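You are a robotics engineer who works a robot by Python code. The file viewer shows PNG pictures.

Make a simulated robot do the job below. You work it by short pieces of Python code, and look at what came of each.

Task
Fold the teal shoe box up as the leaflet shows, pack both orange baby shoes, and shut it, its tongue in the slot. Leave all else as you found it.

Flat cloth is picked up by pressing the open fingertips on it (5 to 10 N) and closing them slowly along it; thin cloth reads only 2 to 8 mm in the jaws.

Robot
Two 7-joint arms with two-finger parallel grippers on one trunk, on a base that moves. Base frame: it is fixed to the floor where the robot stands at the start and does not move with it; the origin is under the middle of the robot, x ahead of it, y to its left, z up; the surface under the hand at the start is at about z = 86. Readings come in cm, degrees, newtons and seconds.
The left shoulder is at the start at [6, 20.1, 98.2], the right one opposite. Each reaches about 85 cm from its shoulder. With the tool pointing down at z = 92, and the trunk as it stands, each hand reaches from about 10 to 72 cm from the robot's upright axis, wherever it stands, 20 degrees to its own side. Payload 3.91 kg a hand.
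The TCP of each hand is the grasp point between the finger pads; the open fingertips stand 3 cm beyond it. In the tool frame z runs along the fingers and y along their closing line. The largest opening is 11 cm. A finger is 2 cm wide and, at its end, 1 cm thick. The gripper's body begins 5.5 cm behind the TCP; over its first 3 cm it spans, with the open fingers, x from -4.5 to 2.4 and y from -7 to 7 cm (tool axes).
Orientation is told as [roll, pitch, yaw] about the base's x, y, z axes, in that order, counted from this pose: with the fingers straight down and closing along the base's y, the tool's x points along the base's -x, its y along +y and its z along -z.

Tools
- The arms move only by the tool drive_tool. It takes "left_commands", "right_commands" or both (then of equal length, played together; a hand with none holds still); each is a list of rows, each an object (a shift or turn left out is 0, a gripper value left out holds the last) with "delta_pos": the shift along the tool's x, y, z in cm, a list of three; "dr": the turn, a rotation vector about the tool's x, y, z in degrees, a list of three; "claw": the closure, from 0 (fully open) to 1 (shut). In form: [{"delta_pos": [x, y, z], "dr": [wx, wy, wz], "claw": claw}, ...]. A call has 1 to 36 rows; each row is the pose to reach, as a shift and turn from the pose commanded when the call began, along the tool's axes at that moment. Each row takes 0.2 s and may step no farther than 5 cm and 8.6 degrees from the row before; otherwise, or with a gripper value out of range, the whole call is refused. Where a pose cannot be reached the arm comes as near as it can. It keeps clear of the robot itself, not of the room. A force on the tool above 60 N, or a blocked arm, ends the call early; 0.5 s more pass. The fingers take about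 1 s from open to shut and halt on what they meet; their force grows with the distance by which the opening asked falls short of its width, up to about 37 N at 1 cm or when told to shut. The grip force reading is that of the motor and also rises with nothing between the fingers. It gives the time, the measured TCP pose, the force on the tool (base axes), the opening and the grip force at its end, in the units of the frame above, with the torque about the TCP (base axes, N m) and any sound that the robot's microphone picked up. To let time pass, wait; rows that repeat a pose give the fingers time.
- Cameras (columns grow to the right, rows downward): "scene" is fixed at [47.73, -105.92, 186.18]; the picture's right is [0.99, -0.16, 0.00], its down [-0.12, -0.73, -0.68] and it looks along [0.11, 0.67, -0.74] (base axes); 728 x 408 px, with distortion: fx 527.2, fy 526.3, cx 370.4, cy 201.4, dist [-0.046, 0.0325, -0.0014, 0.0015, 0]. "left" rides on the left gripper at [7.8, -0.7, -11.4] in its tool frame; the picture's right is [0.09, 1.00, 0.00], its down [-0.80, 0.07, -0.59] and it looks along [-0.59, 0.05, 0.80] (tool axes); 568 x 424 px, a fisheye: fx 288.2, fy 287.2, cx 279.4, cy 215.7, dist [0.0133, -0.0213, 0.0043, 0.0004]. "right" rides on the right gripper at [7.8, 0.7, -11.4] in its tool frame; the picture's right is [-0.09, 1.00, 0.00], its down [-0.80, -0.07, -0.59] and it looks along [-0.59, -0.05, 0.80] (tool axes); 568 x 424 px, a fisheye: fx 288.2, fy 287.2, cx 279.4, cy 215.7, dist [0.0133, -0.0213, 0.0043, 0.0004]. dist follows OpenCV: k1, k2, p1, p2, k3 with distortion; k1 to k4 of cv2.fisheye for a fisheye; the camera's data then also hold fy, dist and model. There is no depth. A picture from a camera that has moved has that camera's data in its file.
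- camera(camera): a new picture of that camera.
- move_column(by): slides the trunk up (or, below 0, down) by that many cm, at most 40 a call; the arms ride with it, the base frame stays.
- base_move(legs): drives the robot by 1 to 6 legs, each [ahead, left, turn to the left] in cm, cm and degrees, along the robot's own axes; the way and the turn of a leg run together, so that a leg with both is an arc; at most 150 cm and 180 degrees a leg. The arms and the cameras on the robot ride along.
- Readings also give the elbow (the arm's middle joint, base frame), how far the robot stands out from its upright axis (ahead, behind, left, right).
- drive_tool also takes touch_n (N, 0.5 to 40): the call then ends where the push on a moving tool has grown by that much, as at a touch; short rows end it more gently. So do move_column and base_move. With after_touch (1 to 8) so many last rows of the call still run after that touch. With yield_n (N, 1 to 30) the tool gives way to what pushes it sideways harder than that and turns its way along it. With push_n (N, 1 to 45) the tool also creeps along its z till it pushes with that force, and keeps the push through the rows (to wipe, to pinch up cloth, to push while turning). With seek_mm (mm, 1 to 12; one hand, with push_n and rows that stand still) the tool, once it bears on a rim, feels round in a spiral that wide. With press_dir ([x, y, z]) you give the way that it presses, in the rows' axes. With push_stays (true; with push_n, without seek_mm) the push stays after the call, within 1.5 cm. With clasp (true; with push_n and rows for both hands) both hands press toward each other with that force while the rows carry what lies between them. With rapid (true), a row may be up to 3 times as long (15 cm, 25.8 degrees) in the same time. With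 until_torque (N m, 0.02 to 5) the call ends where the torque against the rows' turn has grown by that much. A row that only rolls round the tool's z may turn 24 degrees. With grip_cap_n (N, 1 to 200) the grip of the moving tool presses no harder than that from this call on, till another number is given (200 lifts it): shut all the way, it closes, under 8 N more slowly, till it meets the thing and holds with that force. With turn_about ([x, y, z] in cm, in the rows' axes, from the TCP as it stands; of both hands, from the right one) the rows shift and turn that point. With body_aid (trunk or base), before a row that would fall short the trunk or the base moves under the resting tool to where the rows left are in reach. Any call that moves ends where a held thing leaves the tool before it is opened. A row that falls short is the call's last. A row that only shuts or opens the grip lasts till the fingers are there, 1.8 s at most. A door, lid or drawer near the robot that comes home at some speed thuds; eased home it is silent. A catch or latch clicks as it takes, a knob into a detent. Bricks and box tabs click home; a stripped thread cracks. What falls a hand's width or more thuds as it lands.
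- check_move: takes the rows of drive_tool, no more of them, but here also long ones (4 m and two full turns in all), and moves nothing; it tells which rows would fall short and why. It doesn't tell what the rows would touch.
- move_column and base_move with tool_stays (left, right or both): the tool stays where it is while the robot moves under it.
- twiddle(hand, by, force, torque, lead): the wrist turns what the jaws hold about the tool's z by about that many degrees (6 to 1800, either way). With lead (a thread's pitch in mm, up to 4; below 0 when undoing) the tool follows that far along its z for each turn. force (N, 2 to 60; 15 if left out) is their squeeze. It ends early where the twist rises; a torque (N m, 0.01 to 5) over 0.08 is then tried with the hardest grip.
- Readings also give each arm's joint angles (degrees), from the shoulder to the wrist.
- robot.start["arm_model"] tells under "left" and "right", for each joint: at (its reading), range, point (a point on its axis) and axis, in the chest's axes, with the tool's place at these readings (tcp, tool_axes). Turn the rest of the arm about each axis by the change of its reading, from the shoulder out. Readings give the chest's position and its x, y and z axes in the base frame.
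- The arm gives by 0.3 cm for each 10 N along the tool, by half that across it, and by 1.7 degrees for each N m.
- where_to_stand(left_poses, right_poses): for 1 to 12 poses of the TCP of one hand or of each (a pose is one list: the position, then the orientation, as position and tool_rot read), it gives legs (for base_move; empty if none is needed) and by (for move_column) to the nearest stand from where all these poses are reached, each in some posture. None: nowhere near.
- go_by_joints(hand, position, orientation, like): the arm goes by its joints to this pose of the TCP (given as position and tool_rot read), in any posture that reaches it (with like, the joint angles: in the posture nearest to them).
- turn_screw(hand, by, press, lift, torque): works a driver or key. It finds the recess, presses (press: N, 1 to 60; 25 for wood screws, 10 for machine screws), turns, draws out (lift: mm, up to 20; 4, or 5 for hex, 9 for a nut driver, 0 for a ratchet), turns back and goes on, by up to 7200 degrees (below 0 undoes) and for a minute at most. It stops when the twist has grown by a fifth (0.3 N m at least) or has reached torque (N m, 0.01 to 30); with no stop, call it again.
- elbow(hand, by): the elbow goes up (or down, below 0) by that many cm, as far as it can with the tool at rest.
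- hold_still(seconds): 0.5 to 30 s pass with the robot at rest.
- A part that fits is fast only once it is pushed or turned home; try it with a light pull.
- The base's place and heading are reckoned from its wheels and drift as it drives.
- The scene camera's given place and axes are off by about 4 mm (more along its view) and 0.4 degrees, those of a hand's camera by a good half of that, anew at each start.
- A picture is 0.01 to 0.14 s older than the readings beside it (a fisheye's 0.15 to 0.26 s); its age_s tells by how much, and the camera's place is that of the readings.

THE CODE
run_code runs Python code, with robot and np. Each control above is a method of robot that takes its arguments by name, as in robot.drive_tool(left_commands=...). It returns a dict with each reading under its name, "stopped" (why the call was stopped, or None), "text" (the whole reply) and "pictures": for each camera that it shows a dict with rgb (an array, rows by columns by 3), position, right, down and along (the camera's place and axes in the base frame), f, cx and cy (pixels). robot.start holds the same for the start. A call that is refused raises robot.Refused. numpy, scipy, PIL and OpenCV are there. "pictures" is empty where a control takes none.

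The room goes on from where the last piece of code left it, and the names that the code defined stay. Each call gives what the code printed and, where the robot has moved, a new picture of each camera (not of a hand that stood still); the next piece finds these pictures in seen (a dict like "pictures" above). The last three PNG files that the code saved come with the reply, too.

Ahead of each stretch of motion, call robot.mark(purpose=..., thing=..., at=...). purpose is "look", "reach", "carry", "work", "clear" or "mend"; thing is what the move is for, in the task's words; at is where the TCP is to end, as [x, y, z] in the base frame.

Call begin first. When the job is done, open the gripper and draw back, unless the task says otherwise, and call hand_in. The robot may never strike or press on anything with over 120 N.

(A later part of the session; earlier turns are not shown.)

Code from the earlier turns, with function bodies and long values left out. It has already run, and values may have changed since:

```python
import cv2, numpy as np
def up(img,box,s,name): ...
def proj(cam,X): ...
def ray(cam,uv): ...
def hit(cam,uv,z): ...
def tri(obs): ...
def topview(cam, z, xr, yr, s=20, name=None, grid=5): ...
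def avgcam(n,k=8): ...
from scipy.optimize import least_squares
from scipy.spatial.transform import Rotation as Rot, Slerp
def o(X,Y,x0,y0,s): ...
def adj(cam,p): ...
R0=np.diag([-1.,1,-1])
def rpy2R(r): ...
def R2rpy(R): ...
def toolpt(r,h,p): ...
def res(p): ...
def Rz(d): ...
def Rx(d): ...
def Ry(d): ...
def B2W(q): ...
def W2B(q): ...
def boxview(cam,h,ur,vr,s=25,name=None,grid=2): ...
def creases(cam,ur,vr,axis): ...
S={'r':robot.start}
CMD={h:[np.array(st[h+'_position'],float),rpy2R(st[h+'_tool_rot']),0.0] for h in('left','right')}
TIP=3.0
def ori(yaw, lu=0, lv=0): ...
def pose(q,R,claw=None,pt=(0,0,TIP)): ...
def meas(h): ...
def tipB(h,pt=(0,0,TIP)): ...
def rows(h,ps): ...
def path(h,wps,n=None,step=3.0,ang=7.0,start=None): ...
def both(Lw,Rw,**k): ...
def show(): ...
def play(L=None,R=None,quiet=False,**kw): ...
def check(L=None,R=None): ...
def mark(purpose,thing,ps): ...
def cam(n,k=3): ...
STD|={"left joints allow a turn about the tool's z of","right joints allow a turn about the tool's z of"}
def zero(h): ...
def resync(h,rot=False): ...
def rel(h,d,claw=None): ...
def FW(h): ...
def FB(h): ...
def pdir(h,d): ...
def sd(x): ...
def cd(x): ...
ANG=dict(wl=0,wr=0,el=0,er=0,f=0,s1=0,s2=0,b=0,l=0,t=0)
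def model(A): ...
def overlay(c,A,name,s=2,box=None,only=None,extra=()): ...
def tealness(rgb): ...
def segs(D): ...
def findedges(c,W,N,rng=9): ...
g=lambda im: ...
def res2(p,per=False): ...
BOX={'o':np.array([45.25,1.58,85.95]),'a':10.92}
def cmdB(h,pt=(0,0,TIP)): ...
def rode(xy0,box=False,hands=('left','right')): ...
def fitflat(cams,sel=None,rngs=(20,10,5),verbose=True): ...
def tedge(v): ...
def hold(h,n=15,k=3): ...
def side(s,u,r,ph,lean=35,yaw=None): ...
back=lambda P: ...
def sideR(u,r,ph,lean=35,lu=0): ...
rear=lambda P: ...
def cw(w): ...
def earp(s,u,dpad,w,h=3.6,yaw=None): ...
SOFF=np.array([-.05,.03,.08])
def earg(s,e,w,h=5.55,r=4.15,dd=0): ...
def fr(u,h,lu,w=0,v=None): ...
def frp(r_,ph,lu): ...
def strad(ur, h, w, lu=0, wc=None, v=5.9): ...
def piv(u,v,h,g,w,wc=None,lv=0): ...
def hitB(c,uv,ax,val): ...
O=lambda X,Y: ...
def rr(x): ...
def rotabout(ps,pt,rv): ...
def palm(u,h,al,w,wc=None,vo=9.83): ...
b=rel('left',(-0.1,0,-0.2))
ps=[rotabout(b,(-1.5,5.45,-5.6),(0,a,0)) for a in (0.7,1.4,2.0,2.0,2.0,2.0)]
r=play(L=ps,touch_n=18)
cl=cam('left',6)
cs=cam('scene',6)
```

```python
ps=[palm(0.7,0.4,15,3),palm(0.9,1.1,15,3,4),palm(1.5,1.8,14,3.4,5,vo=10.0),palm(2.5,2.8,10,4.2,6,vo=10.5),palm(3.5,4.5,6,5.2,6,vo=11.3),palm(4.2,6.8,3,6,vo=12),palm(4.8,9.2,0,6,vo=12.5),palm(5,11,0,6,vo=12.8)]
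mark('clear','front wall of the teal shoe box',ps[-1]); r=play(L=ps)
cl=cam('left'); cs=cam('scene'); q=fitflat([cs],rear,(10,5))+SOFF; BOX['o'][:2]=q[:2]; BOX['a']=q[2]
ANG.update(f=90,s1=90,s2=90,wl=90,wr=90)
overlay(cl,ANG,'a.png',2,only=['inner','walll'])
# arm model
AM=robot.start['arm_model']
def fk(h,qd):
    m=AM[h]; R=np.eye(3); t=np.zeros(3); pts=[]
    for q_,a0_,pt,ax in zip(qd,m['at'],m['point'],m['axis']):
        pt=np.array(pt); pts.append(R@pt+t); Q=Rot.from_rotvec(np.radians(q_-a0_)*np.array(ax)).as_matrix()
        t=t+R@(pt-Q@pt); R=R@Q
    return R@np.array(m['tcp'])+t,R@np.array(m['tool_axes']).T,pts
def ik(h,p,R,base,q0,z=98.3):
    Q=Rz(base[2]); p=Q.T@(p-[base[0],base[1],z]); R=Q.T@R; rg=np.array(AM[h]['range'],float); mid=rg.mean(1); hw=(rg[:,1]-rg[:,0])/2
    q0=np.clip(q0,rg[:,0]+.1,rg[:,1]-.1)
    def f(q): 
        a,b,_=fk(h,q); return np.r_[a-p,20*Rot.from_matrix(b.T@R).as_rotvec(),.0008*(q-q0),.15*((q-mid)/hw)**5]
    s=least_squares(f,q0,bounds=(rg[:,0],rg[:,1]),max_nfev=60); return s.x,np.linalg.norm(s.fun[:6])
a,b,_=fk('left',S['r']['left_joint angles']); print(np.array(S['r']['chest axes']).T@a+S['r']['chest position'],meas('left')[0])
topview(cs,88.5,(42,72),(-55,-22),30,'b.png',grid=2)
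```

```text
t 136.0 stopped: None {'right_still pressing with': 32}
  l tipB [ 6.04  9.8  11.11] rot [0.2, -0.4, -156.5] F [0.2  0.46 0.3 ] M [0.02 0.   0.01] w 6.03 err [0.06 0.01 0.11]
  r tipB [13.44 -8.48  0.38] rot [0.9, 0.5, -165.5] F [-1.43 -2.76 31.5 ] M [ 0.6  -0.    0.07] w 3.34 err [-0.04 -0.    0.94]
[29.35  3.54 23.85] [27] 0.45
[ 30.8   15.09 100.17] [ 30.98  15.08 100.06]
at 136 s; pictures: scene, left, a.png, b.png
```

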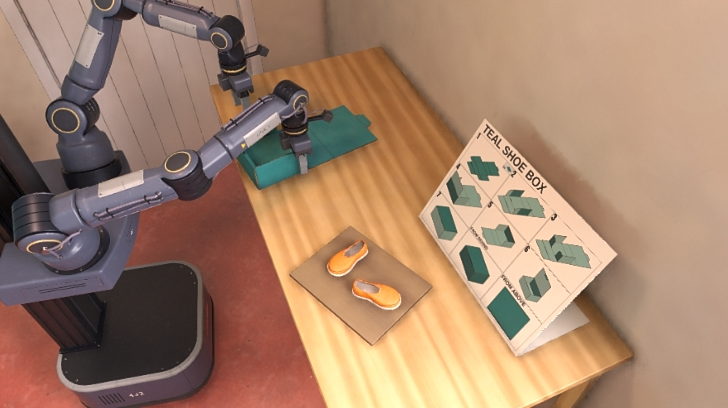

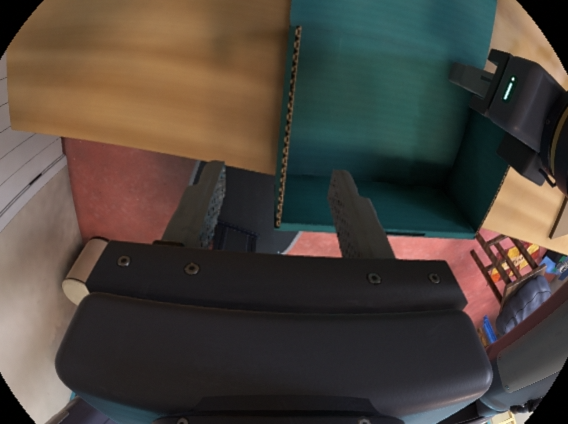

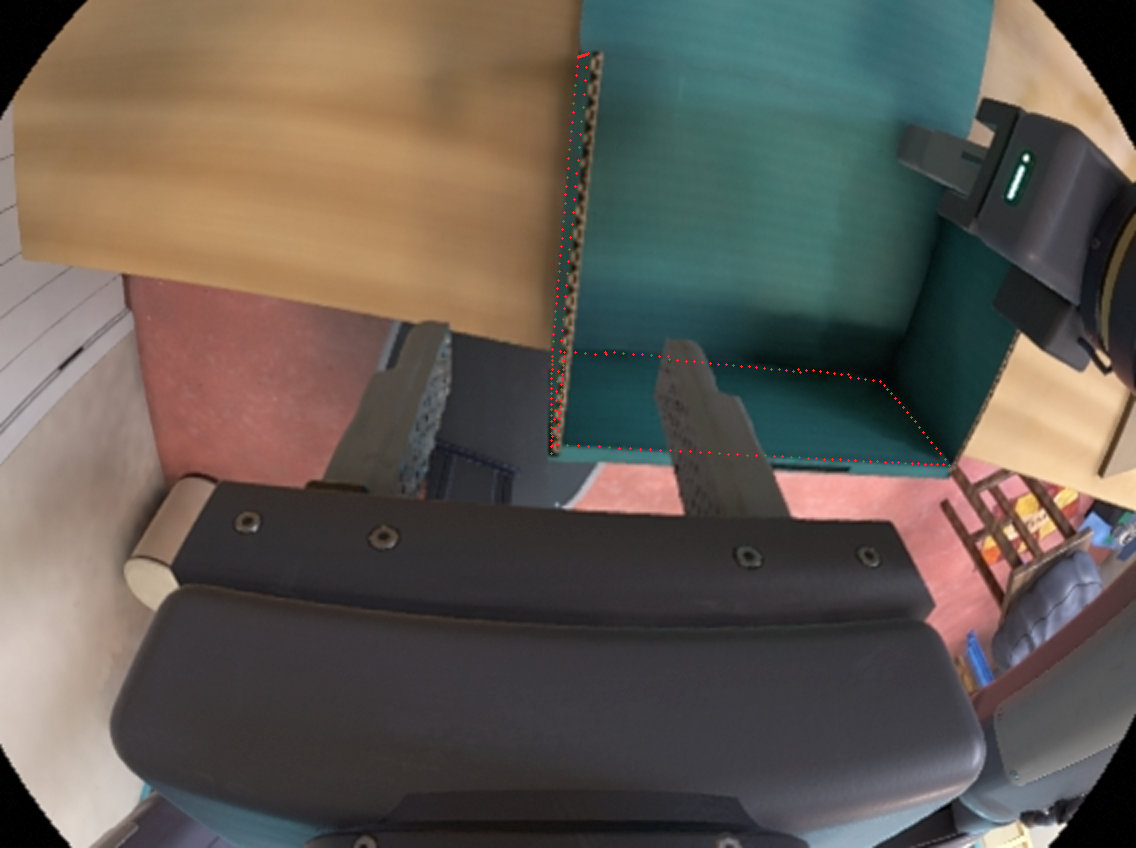

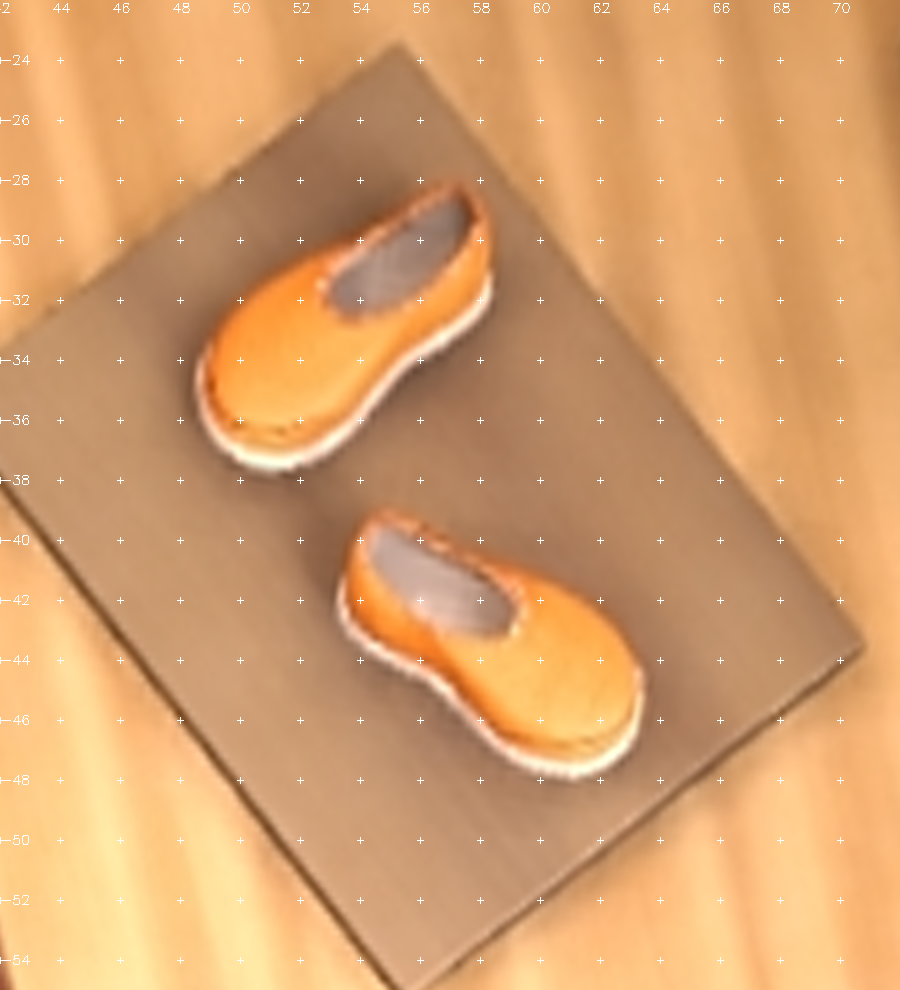

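```python
def lidR(lam,sk=0):  # box-frame orientation of the left hand on the lid's left edge
    x=np.array([cd(lam),0,sd(lam)]); z=np.array([0,-1.,0]); return np.stack([x,np.cross(z,x),z],1)@Ry(sk)
GR=12.0; GV=7.4
def lidpose(b,lam,o_=None,a_=None,tip=0,claw=None,sk=0,gv=None,gr=None):
    o_=BOX['o'] if o_ is None else np.array(o_); a_=BOX['a'] if a_ is None else a_; gr=GR if gr is None else gr
    p=np.array([15+8.12*cd(b)+gr*cd(lam),GV if gv is None else gv,.15+8.12*sd(b)+gr*sd(lam)]); R=lidR(lam,sk)
    Q=Rz(a_)@Ry(-tip); R=Q@R
    return [o_+Q@p-R@[0,0,TIP],R,claw]
def wpose(p,yaw): return [np.array(p,float),Rz(yaw)@R0]
for base in [(-5,-12,14),(-4,-6,8),(-2,-4,0),(-6,-8,20)]:
    print('base',base)
    q0=np.array(S['r']['left_joint angles']); oF=(35,0,85.95)
    for nm,ps_ in [('tip30',lidpose(0,0,(29.4,2,85.95),16,30)),('tip40',lidpose(0,0,(29.4,2,85.95),16,40)),('60',lidpose(60,60,oF,14)),('90',lidpose(90,90,oF,14)),('58/90',lidpose(58,90,oF,14)),('130',lidpose(90,130,oF,14)),('172',lidpose(90,172,oF,14))]:
        q0,e_=ik('left',ps_[0],ps_[1],base,q0); print('  L',nm,q0.round(0),round(e_,2),(Rz(base[2])@fk('left',q0)[2][3]+[base[0],base[1],98.3]).round(0))
    q0=np.array(robot.start['right_joint angles'])
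    for nm,ps_ in [('wall',wpose((40,-2.5,93),24)),('s1',wpose((54,-32,92),35)),('s2',wpose((58,-43,92),-35)),('s2up',wpose((58,-43,100),-35))]:
        q0,e_=ik('right',ps_[0],ps_[1],base,q0); print('  R',nm,q0.round(0),round(e_,2))
```

```text
base (-5, -12, 14)
  L tip30 [  26.   99.  147.   49.  -74.   92. -172.] 3.7 [22. 28. 89.]
  L tip40 [  28.   97.  147.   59.  -72.   91. -172.] 3.6 [21. 29. 89.]
  L 60 [  26.  106.  147.   72.  -87.   83. -172.] 10.63 [22. 26. 85.]
  L 90 [  36.  106.  140.  102.  -90.   75. -172.] 13.54 [18. 30. 83.]
  L 58/90 [  53.   73.   88.  105.  -90.    7. -172.] 14.88 [ 8. 40. 99.]
  L 130 [  47.   46.   52.   92. -141.  -67. -152.] 0.0 [  6.  37. 114.]
  L 172 [  61.   59.   70.  101. -164.  -56. -172.] 5.22 [  2.  41. 106.]
  R wall [-26.  39.   5.  88. -22.  66.  32.] 0.0
  R s1 [ 10.  32.   0.  78. -21.  68. -23.] 0.0
  R s2 [ 14.  38. -14.  62. -10.  73.  27.] 0.0
  R s2up [ 10.  35. -17.  52.  -9.  85.  25.] 0.0
base (-4, -6, 8)
  L tip30 [  31.  103.  147.   60.  -73.   91. -172.] 0.98 [25. 32. 86.]
  L tip40 [  32.  100.  147.   69.  -72.   89. -172.] 0.99 [25. 33. 87.]
  L 60 [  30.  108.  147.   79.  -88.   83. -172.] 8.27 [25. 30. 83.]
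  L 90 [  44.  104.  132.  110.  -90.   66. -172.] 11.08 [20. 37. 83.]
  L 58/90 [  57.   67.   83.  110.  -89.   -3. -172.] 12.38 [ 12.  46. 102.]
  L 130 [  58.   45.   64.  105. -142.  -55. -154.] 0.0 [  8.  44. 114.]
  L 172 [  68.   57.   76.  114. -164.  -43. -172.] 5.26 [  5.  47. 106.]
  R wall [-25.  35.   6.  93. -23.  64.  27.] 0.0
  R s1 [ 11.  34.   2.  74. -22.  70. -29.] 0.0
  R s2 [ 15.  43. -12.  53. -11.  77.  22.] 0.0
  R s2up [ 12.  41. -15.  43.  -8.  89.  20.] 0.0
base (-2, -4, 0)
  L tip30 [  50.   99.  132.   73.  -57.   80. -172.] 0.0 [25. 38. 85.]
  L tip40 [  50.   97.  136.   80.  -58.   79. -172.] 0.0 [25. 39. 86.]
  L 60 [  40.  109.  147.   87.  -84.   84. -172.] 6.33 [28. 32. 81.]
  L 90 [  45.  109.  147.  114.  -88.   82. -172.] 9.25 [27. 34. 80.]
  L 58/90 [  55.  101.  129.  112.  -90.   61. -172.] 11.04 [23. 39. 83.]
  L 130 [  79.   45.   78.  115. -145.  -49. -153.] 0.0 [  9.  46. 112.]
  L 172 [  85.   55.   84.  125. -164.  -38. -172.] 5.39 [  6.  49. 107.]
  R wall [-29.  37.   9.  93. -24.  64.  26.] 0.0
  R s1 [  5.  38.   4.  72. -24.  71. -29.] 0.0
  R s2 [  9.  47.  -9.  49. -13.  79.  21.] 0.0
  R s2up [  6.  46. -14.  38.  -9.  92.  19.] 0.0
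base (-6, -8, 20)
  L tip30 [  15.  102.  147.   48.  -79.   88. -172.] 4.14 [21. 29. 89.]
  L tip40 [  17.  100.  147.   57.  -77.   88. -172.] 3.96 [20. 30. 90.]
  L 60 [  17.  108.  142.   70.  -90.   77. -172.] 10.95 [20. 28. 86.]
  L 90 [  42.   82.   96.  106.  -90.   20. -172.] 13.01 [ 8. 43. 95.]
  L 58/90 [   9.   60.   22.   53. -128.  -81. -105.] 0.0 [ 16.  32. 113.]
  L 130 [  31.   49.   45.   89. -137.  -64. -154.] 0.0 [  6.  39. 115.]
  L 172 [  46.   63.   66.   99. -164.  -50. -172.] 4.93 [  4.  44. 106.]
  R wall [-18.  30.   2.  97. -22.  63.  28.] 0.0
  R s1 [ 19.  28.  -3.  79. -19.  67. -31.] 0.0
  R s2 [ 25.  36. -16.  59.  -7.  74.  19.] 0.0
  R s2up [ 22.  33. -18.  50.  -6.  86.  19.] 0.0
at 136 s; pictures: none, as the robot has not moved
```

```python
oF=(35,0,85.95)
seq=[('tip35',lidpose(0,0,(29.4,2,85.95),16,35)),('60',lidpose(60,60,oF,14)),('90',lidpose(90,90,oF,14)),('58/90',lidpose(58,90,oF,14)),('130',lidpose(90,130,oF,14)),('172',lidpose(90,172,oF,14)),('out',lidpose(90,175,oF,14,gv=13))]
for base in [(-5,-12,14),(-3,-7,8)]:
  for flip,q7 in [(0,150),(1,-30)]:
    print('base',base,'flip',flip)
    q0=np.array([40,70,60,60,-60,90,q7],float)
    for nm,ps_ in seq:
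        q0,e_=ik('left',ps_[0],ps_[1]@Rz(180*flip),base,q0); print('  L',nm,q0.round(0),round(e_,2),(Rz(base[2])@fk('left',q0)[2][3]+[base[0],base[1],98.3]).round(0))
```

```text
base (-5, -12, 14) flip 0
  L tip35 [ 29.  68.  61.  38.  16.  85. 147.] 0.0 [ 18.  34. 105.]
  L 60 [ 23.  73.  60.  32.  14.  86. 121.] 0.0 [ 21.  31. 103.]
  L 90 [43. 64. 73. 71. 12. 68. 92.] 0.0 [ 11.  38. 105.]
  L 58/90 [36. 68. 69. 57. 10. 73. 92.] 0.0 [ 15.  36. 104.]
  L 130 [58. 68. 84. 92.  2. 58. 55.] 0.0 [  5.  41. 101.]
  L 172 [ 66.  79.  84. 102.  -9.  55.  12.] 0.0 [ 2. 42. 94.]
  L out [71. 75. 82. 97. -4. 64.  4.] 0.0 [-1. 43. 96.]
base (-5, -12, 14) flip 1
  L tip35 [ 32.  76.  87.  38. -10.  85. -24.] 0.0 [ 18.  34. 100.]
  L 60 [ 25.  79.  81.  32.  -8.  85. -53.] 0.0 [ 21.  31. 100.]
  L 90 [ 45.  73.  88.  71.  -7.  67. -77.] 0.0 [ 12.  39. 100.]
  L 58/90 [ 38.  74.  82.  57.  -4.  73. -81.] 0.0 [ 15.  36. 100.]
  L 130 [  58.   78.   94.   92.  -13.   59. -113.] 0.0 [ 6. 41. 96.]
  L 172 [  65.   97.  100.  102.  -34.   62. -147.] 0.0 [ 3. 39. 84.]
  L out [  70.   98.  104.   97.  -34.   72. -151.] 0.0 [ 0. 39. 83.]
base (-3, -7, 8) flip 0
  L tip35 [ 43.  58.  61.  63.  23.  71. 141.] 0.0 [ 17.  41. 108.]
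  L 60 [ 37.  64.  60.  59.  20.  70. 115.] 0.0 [ 21.  39. 106.]
  L 90 [54. 58. 75. 87. 17. 57. 87.] 0.0 [ 13.  44. 107.]
  L 58/90 [48. 61. 70. 76. 16. 62. 87.] 0.0 [ 16.  42. 106.]
  L 130 [ 68.  65.  87. 106.   5.  48.  53.] 0.0 [  7.  47. 102.]
  L 172 [ 75.  78.  85. 115.  -9.  45.  12.] 0.0 [ 4. 47. 94.]
  L out [ 82.  75.  84. 111.  -5.  55.   4.] 0.0 [ 0. 47. 96.]
base (-3, -7, 8) flip 1
  L tip35 [ 47.  74.  91.  63. -10.  70. -21.] 0.0 [18. 42. 99.]
  L 60 [ 41.  77.  87.  59. -10.  69. -49.] 0.0 [21. 40. 98.]
  L 90 [ 56.  73.  93.  87. -10.  56. -73.] 0.0 [14. 45. 99.]
  L 58/90 [ 50.  72.  87.  76.  -6.  61. -78.] 0.0 [17. 43. 99.]
  L 130 [  67.   77.   97.  106.  -16.   49. -109.] 0.0 [ 8. 46. 95.]
  L 172 [  74.   96.   98.  115.  -37.   52. -143.] 0.0 [ 5. 44. 84.]
  L out [  80.   98.  103.  111.  -34.   63. -148.] 0.0 [ 2. 44. 83.]
at 136 s; pictures: none, as the robot has not moved
```

```python
resync('right',True)
a0=[rel('right',(0,-0.1,1.2),cw(5)),rel('right',(0,-0.5,3.0),cw(6)),rel('right',(-0.2,-0.9,5.5),cw(6))]
ps=a0+path('right',[pose((12.5,-9.7,9.6),ori(150),cw(6)),pose((9.5,-9.7,10.3),ori(80),cw(5)),pose((6,-9.7,9.8),ori(0),cw(4))],start=a0[-1],step=2.2,ang=8.2)
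check(R=ps)
mark('reach','right side wall of the teal shoe box',ps[-1]); r=play(R=ps)
xy0=np.array(S['r']['robot x, y, heading'],float)
r=robot.base_move(legs=[[16.9,-8.1,5.3]],tool_stays='right'); S['r']=r; print(r['text'])
for h in CMD: CMD[h][:2]=meas(h)
cl=cam('left'); cr=cam('right'); cs=cam('scene')
qs=fitflat([cs],rear,(10,5)); ql=fitflat([cl],rear,(20,10,5))
overlay(cl,ANG,'a.png',2,only=['lid','back','walll','tongue']); overlay(cr,ANG,'b.png',2,only=['wallr','strip','slot','walll'])
```

```text
every row is in reach
t 141.4 stopped: None {}
  l tipB [ 6.24 10.02 11.07] rot [0.1, -0.4, -156.5] F [-0.01  1.21  0.1 ] M [ 0.01 -0.03  0.  ] w 6.03 err [0.11 0.19 0.07]
  r tipB [ 6.   -9.58  9.17] rot [-1.2, 0.5, 23.8] F [-1.1   0.49  1.2 ] M [0.   0.   0.01] w 3.94 err [ 0.03  0.18 -0.63]
time_s: 145.7
left_position: [46.93, 13.58, 100.17]
left_tool_rot: [0.2, -0.5, -151.2]
left_wrist_force: [0.6, -0.7, 0.9]
left_moment: [0.0, -0.02, -0.01]
left_grip_width: 6.03
left_grip_force: 0.1
left_joint angles: [-3.3, 34.7, 22.7, 75.3, -31.0, 82.3, -129.2]
left_elbow: [18.23, 25.46, 125.08]
right_position: [38.77, -2.45, 98.13]
right_tool_rot: [-1.2, 0.8, 23.9]
right_wrist_force: [0.0, 0.0, 0.4]
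right_moment: [0.0, 0.0, -0.01]
right_grip_width: 3.94
right_grip_force: 0.0
right_joint angles: [8.7, 52.5, 73.1, 92.3, -57.7, 95.8, 57.5]
right_elbow: [33.93, -32.54, 116.22]
trunk travel left (down, up): [-42.8, 16.2]
robot x, y, heading: [-2.85, -6.75, 8.2]
stands out: [61.8, 28.7, 36.5, 37.4]
chest position: [-2.26, -6.7, 98.47]
chest axes: [[0.9895, 0.1447, -0.0022], [-0.1447, 0.9895, -0.0002], [0.0022, 0.0005, 1.0]]
[29.25  3.66 23.75] [33] 0.15
[29.2   3.82 23.56] [21] 0.17
at 146 s; pictures: scene, right, left, a.png, b.png
```

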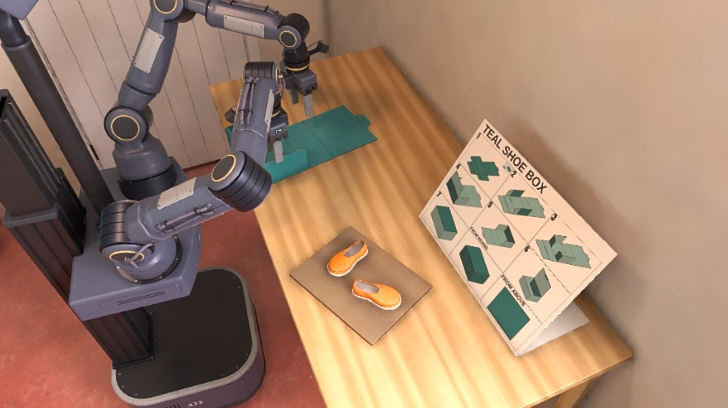

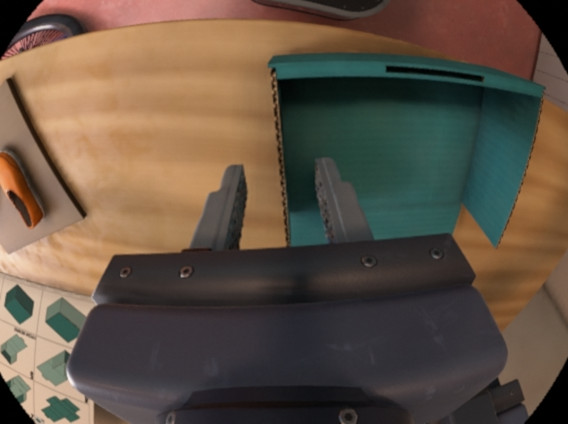

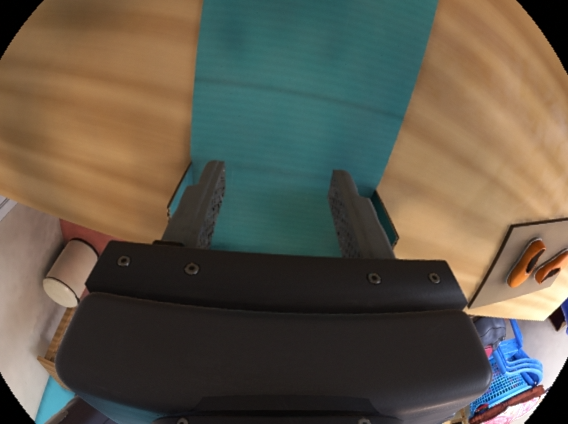

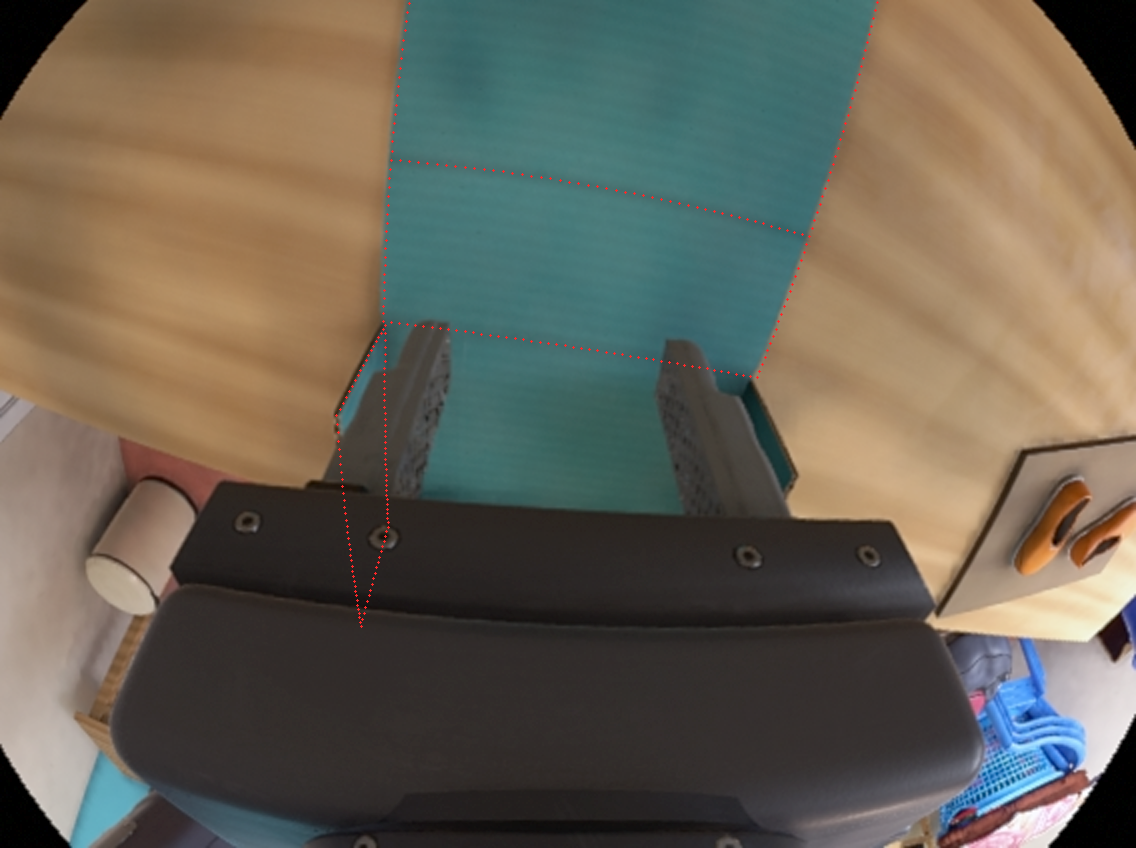

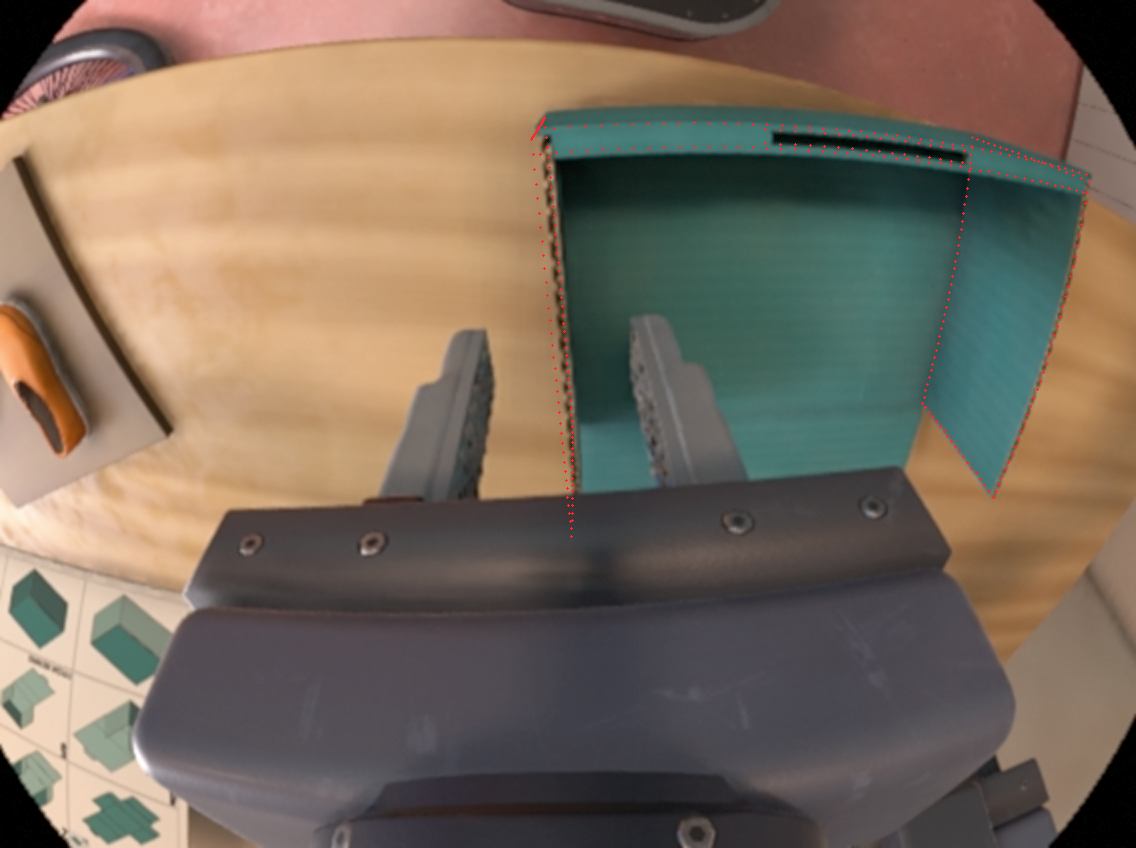

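```python
BOX['o'][:2]=[29.22,3.78]; BOX['a']=23.6
SH={'l':cl,'r':cr,'s':cs}
oF=np.array([34,0,85.95]); aF=14.
def basep(): r=S['r']; return (r['chest position'][0],r['chest position'][1],np.degrees(np.arctan2(r['chest axes'][0][1],r['chest axes'][0][0])))
pre=lidpose(-4,-6,oF,aF,25,gv=13.2)
qt,e_=ik('left',pre[0],pre[1],basep(),np.array([40,55,55,50,25,80,145.])); print(qt,e_,pre[0],R2rpy(pre[1]))
q0=np.array(S['r']['left_joint angles']); bp=basep()
for t in np.linspace(0,1,11):
    a,b,pts=fk('left',q0+(qt-q0)*t); f=lambda x:W2B(Rz(bp[2])@x+[bp[0],bp[1],98.4])
    print(round(t,1),f(a+b@[0,0,3]).round(0),'cam',f(a+b@[9,0,-12]).round(0),'wrist',f(pts[5]).round(0))
```

```text
[ 25.13  71.96  33.47  26.71  37.97  92.83 153.1 ] 0.0025854582738210233 [61.57 23.57 99.24] [  90.   19. -166.]
0.0 [20.  2. 11.] cam [29.  3. 26.] wrist [20.  2. 35.]
0.1 [21.  0. 10.] cam [29.  7. 24.] wrist [23.  3. 34.]
0.2 [21. -1. 10.] cam [27. 10. 21.] wrist [26.  4. 32.]
0.3 [22. -3. 10.] cam [24. 11. 20.] wrist [29.  6. 31.]
0.4 [23. -4. 10.] cam [22. 10. 21.] wrist [31.  8. 29.]
0.5 [25. -4. 10.] cam [22.  8. 23.] wrist [34. 10. 27.]
0.6 [27. -4. 11.] cam [26.  6. 25.] wrist [36. 13. 24.]
0.7 [29. -4. 12.] cam [31.  6. 26.] wrist [38. 16. 22.]
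0.8 [32. -3. 12.] cam [38.  8. 25.] wrist [39. 19. 19.]
0.9 [35. -1. 13.] cam [44. 11. 22.] wrist [40. 22. 16.]
1.0 [37.  2. 13.] cam [48. 16. 16.] wrist [41. 25. 13.]
at 146 s; pictures: none, as the robot has not moved
```

```python
oF=np.array([33,0,85.95]); pre=lidpose(-4,-6,oF,aF,25,gv=13.2)
mark('reach','lid of the teal shoe box',pre)
r=robot.go_by_joints(hand='left',position=[float(x) for x in pre[0]],orientation=[float(x) for x in R2rpy(pre[1])],like=[33,66,55,35,22,86,148]); S['r']=r; print(r['stopped'],r['time_s'],r['left_joint angles'],r['left_elbow'],meas('left')[0]-pre[0])
CMD['left'][:2]=meas('left'); CMD['right'][:2]=meas('right')
G0=pose((6,-9.68,3.2),ori(0))
ps=path('right',[G0[:2]+[cw(2)]],step=1.6)+[G0[:2]+[1]]*2
mark('reach','right side wall of the teal shoe box',G0); r=play(R=ps,grip_cap_n=200); print(r['right_grip_force'])
```

```text
None 152.4 [30.1, 71.7, 48.3, 32.8, 24.8, 88.7, 154.5] [25.44, 36.54, 102.93] [-0.02  0.04  0.02]
t 154.3 stopped: None {'left_mean force': [-0.23, -0.18, -0.47], 'right_mean force': [-0.51, -0.19, 0.08]}
  l tipB [36.14  2.67 13.29] rot [90.0, 18.9, -166.1] F [-0.28 -0.07 -0.47] M [-0.01  0.04 -0.03] w 6.03 err [ 0.    0.   -0.02]
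  r tipB [ 5.89 -9.76  3.2 ] rot [0.0, 0.2, 23.8] F [-0.54  0.03  0.08] M [-0.05  0.06 -0.03] w 0.16 err [-0.1  -0.08  0.  ]
37.0
at 154 s; pictures: scene, right, left
```

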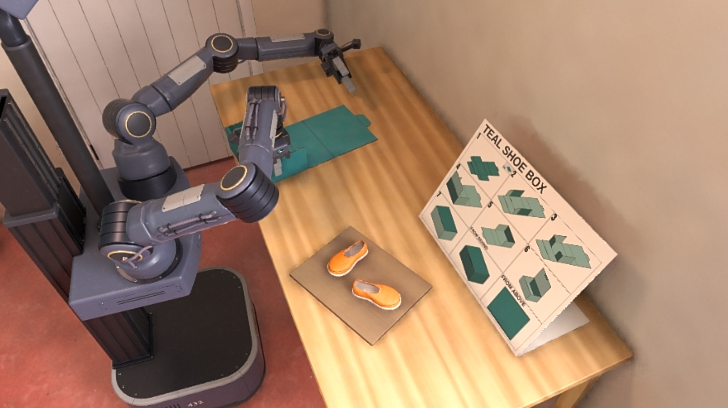

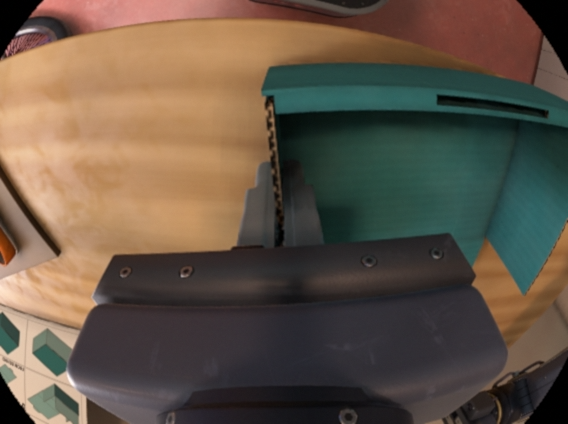

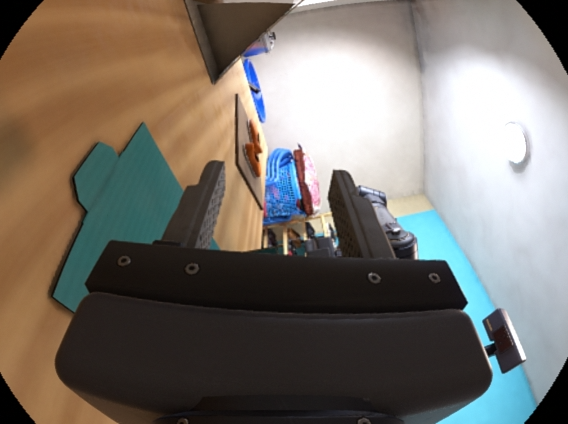

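```python
def rwall(o_,a_,tip,lift=0):
    Q=Rz(a_)@Ry(-tip); R=Q@R0
    return [np.array(o_)+[0,0,lift]+Q@np.array([6,-9.68,3.2])-R@[0,0,TIP],R,1]
o0=BOX['o'].copy(); a0_=BOX['a']
ps=[rwall(o0+(oF-o0)*s,a0_+(aF-a0_)*s,tp,lf) for s,tp,lf in [(.05,.5,.2),(.2,1.5,.3),(.42,3,.3),(.65,5,.3),(.85,8,.3),(.97,12,.25),(1,16,.2),(1,20,.15),(1,23,.12),(1,25,.12)]]
check(R=ps)
mark('carry','tip the teal shoe box to raise its lid',ps[-1]); r=play(R=ps)
BOX['o']=oF.copy(); BOX['a']=aF
model0=model; TIPA=[25]
def model(A): return {k:v@Ry(-TIPA[0]).T for k,v in model0(A).items()}
ANG.update(b=-4,l=-2)
cl=cam('left'); cs=cam('scene')
overlay(cl,ANG,'a.png',2,only=['lid','back','tongue']); overlay(cs,ANG,'b.png',5,(200,40,420,220),only=['lid','back','tongue','wallr'])
```

```text
every row is in reach
t 156.6 stopped: None {}
  l tipB [36.12  2.65 13.3 ] rot [90.0, 18.9, -166.1] F [-1.01 -1.31  1.3 ] M [-0.02  0.04  0.01] w 6.03 err [-0.02 -0.02 -0.01]
  r tipB [  4.38 -15.13   5.65] rot [-0.1, -24.8, 13.9] F [-0.9  -0.81 -0.5 ] M [-0.05  0.09  0.  ] w 0.16 err [0.03 0.08 0.1 ]
at 157 s; pictures: scene, right, a.png, b.png
```

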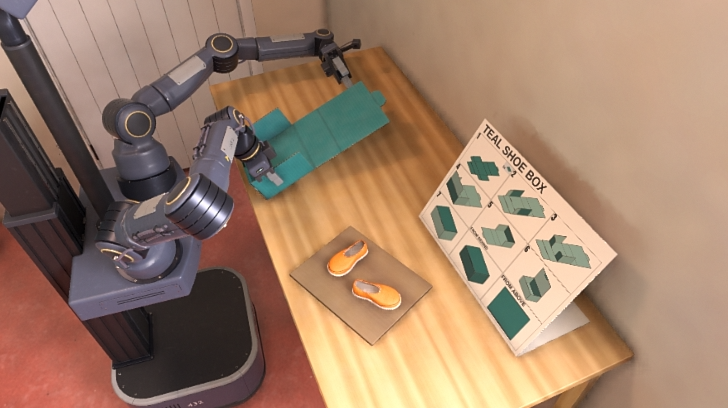

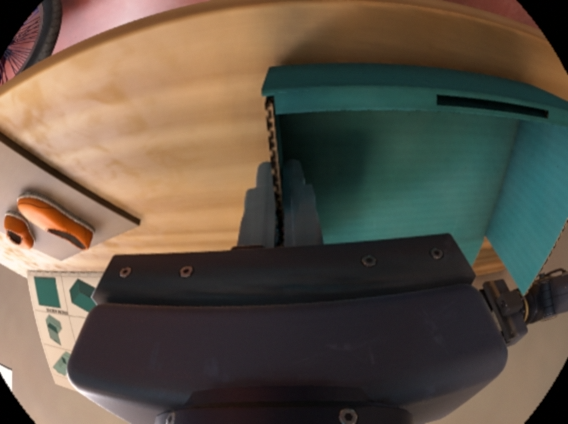

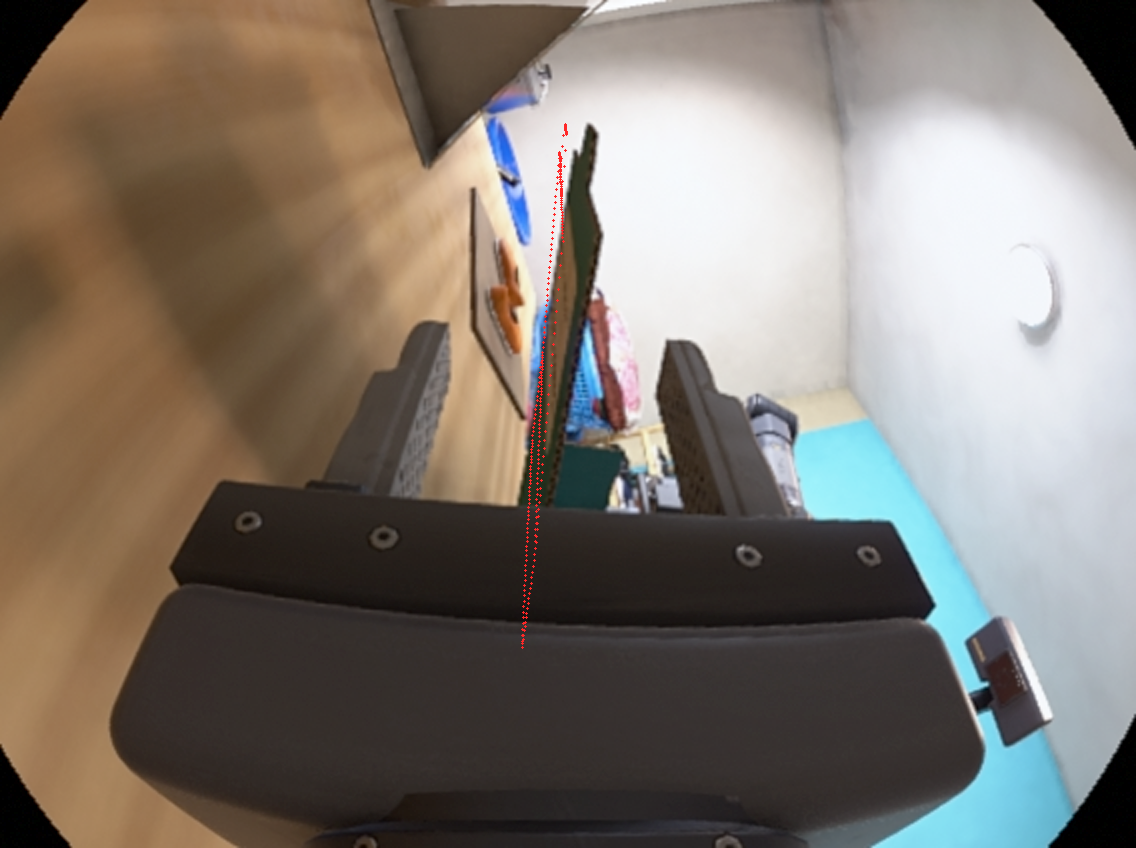

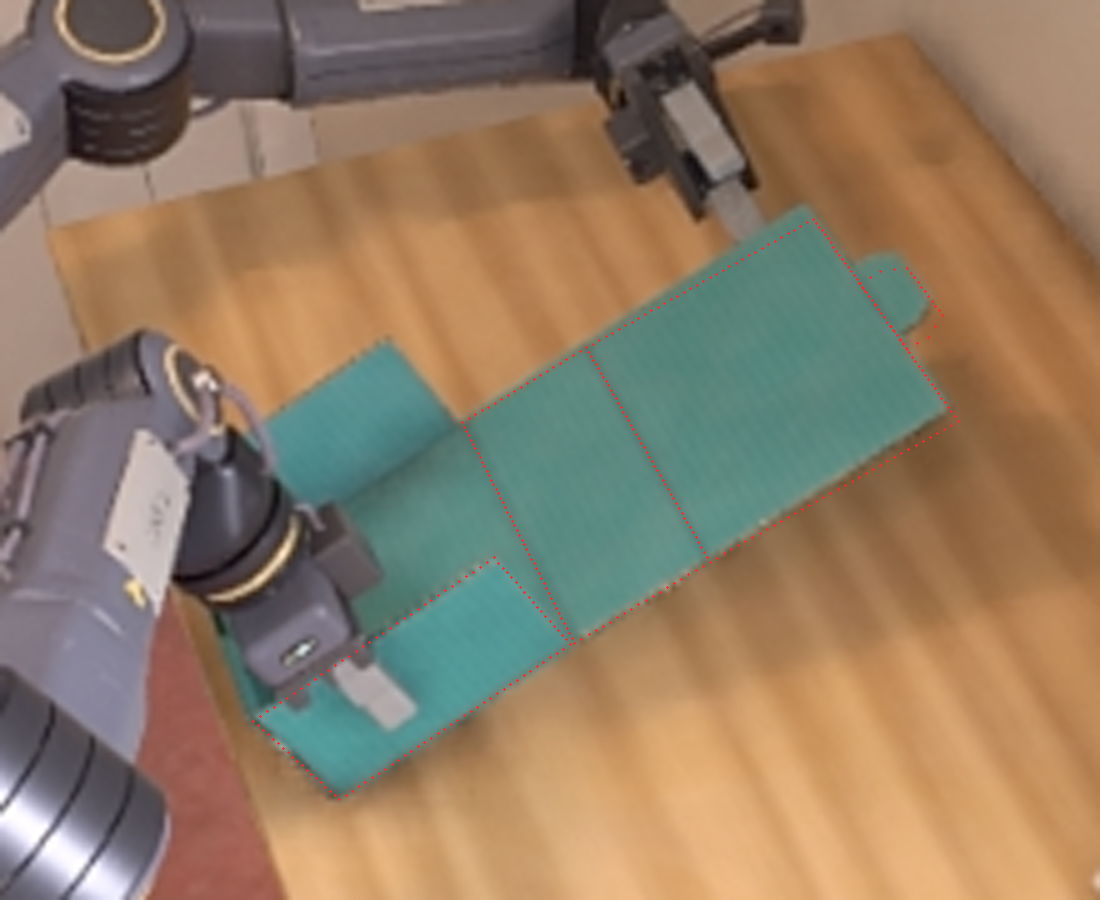

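```python
GR=12.5; oT=oF+[0,0,.15]
CMD['left'][:2]=meas('left')
ps=[lidpose(-2.4,-3,oT,aF,25,cw(w),gv=gv) for gv,w in [(12.3,4),(10.8,3),(9.2,2),(8.0,2),(7.4,2),(7.4,0),(7.4,0)]]
fold=[lidpose(b,b,oF,aF,tp,1) for b,tp in [(2,22),(9,18.5),(17,14.5),(25,10.5),(33,7),(41,4),(49,1.7),(56,.4),(63,0),(70,0),(77,0),(83,0),(87,0),(89.5,0)]]
check(ps+fold+[lidpose(90,l_,oF,aF,0,1) for l_ in range(98,175,8)])
mark('reach','lid of the teal shoe box',ps[-1]); r=play(L=ps); print(r['left_grip_force'])
cl=cam('left'); overlay(cl,{**ANG,'b':-2.4,'l':-.6},'a.png',2,only=['lid','tongue'])
```

```text
every row is in reach
t 159.4 stopped: None {'left_mean force': [-0.17, -0.47, -0.1], 'right_mean force': [0.28, 0.35, -0.3]}
  l tipB [32.66  7.3  14.48] rot [90.1, 22.0, -166.1] F [-0.28 -0.41 -0.1 ] M [ 0.03 -0.04 -0.07] w 0.16 err [ 0.05 -0.1   0.05]
  r tipB [ 4.09 -9.64  5.64] rot [0.1, -24.9, 13.9] F [ 0.36  0.27 -0.3 ] M [-0.01 -0.01  0.05] w 0.16 err [0.01 0.04 0.09]
36.8
at 159 s; pictures: scene, left, a.png
```

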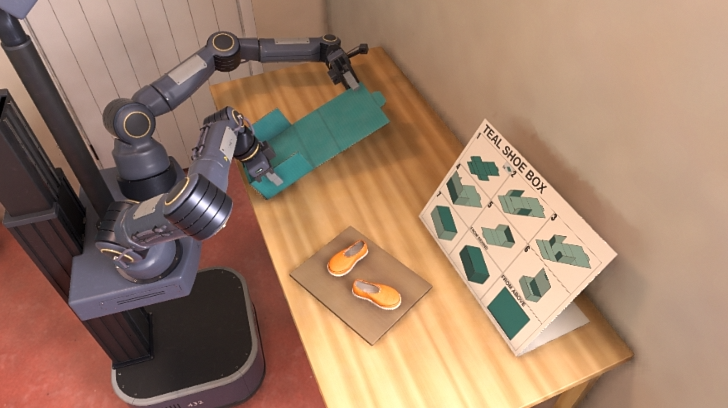

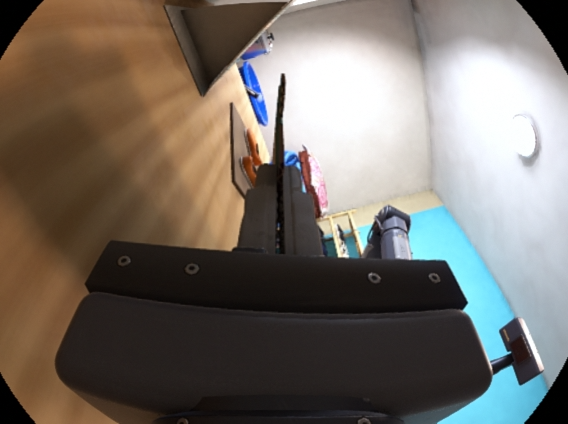

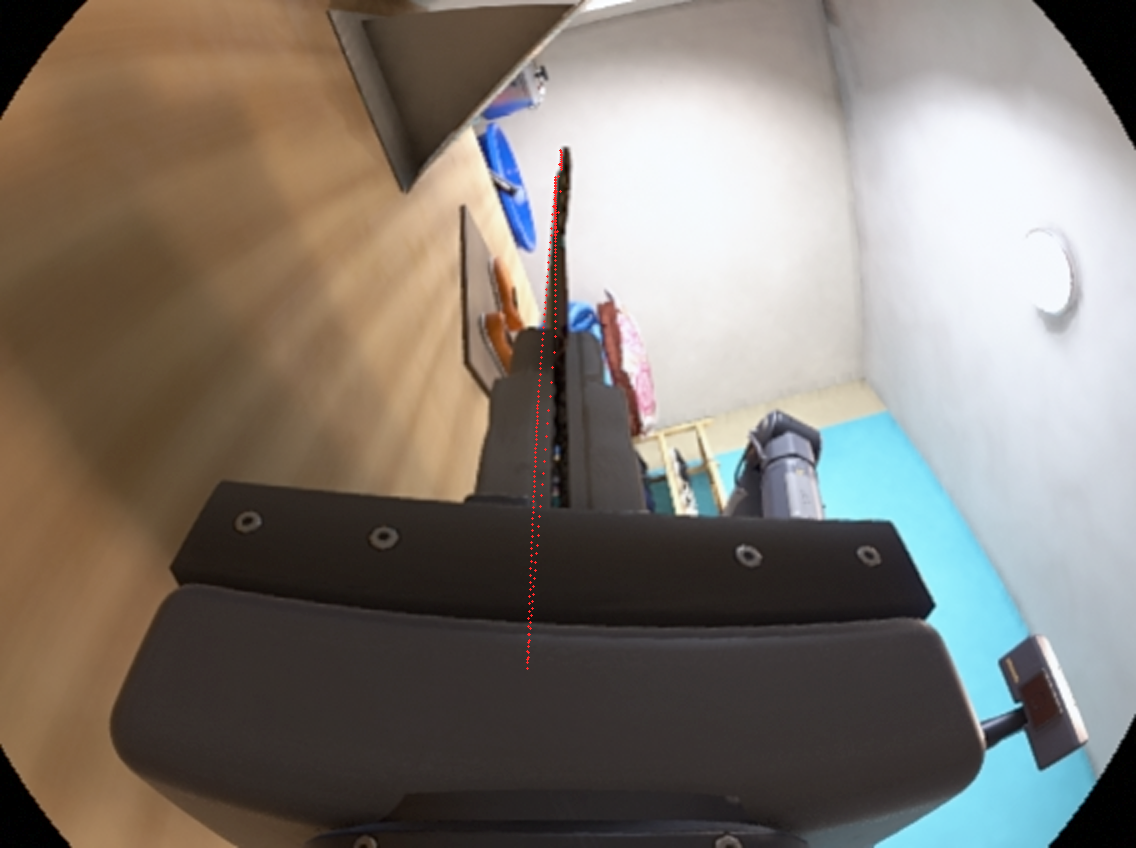

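```python
BT=[(2,22),(9,18.5),(17,14.5),(25,10.5),(33,7),(41,4),(49,1.7),(56,.4),(63,0),(70,0),(77,0),(83,0),(87,0),(89,0)]
Lp=[lidpose(b,b,oF+[0,0,.03+.12*tp/25],aF,tp,1) for b,tp in BT]; Rp=[rwall(oF,aF,tp,.12*tp/25) for b,tp in BT]
mark('work','fold the back wall of the teal shoe box up',Lp[-1]); r=play(Lp[:9],Rp[:9])
TIPA[0]=0
if np.linalg.norm(FW('left'))<10:
    r=play(L=Lp[9:]+[Lp[-1]]*2); ANG.update(b=89,l=0)
else: ANG.update(b=63,l=0)
cl=cam('left'); cs=cam('scene'); cr=cam('right')
overlay(cs,ANG,'b.png',5,(200,30,420,220),only=['lid','back','tongue','wallr']); overlay(cr,ANG,'a.png',2,only=['walll','slot','strip','back'])
```

```text
t 161.7 stopped: None {}
  l tipB [24.5   7.29 18.6 ] rot [89.4, 63.4, -166.3] F [ 1.38  1.82 -0.2 ] M [ 0.12 -0.16  0.14] w 0.16 err [ 0.13 -0.11  0.06]
  r tipB [ 5.97 -9.76  3.17] rot [0.0, 0.1, 14.2] F [-2.45 -1.55  0.4 ] M [0.02 0.07 0.01] w 0.16 err [-0.02 -0.08 -0.03]
t 163.1 stopped: None {'left_mean force': [1.11, 0.87, 0.74], 'right_mean force': [-1.13, -0.97, 0.34]}
  l tipB [15.44  7.36 20.74] rot [80.3, 89.3, -175.4] F [1.29 0.58 0.74] M [ 0.03 -0.21  0.16] w 0.16 err [ 0.06 -0.04 -0.05]
  r tipB [ 5.99 -9.74  3.18] rot [0.0, 0.0, 14.3] F [-1.33 -0.67  0.34] M [-0.09  0.09  0.04] w 0.16 err [-0.01 -0.06 -0.02]
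at 163 s; pictures: scene, right, left, b.png, a.png
```

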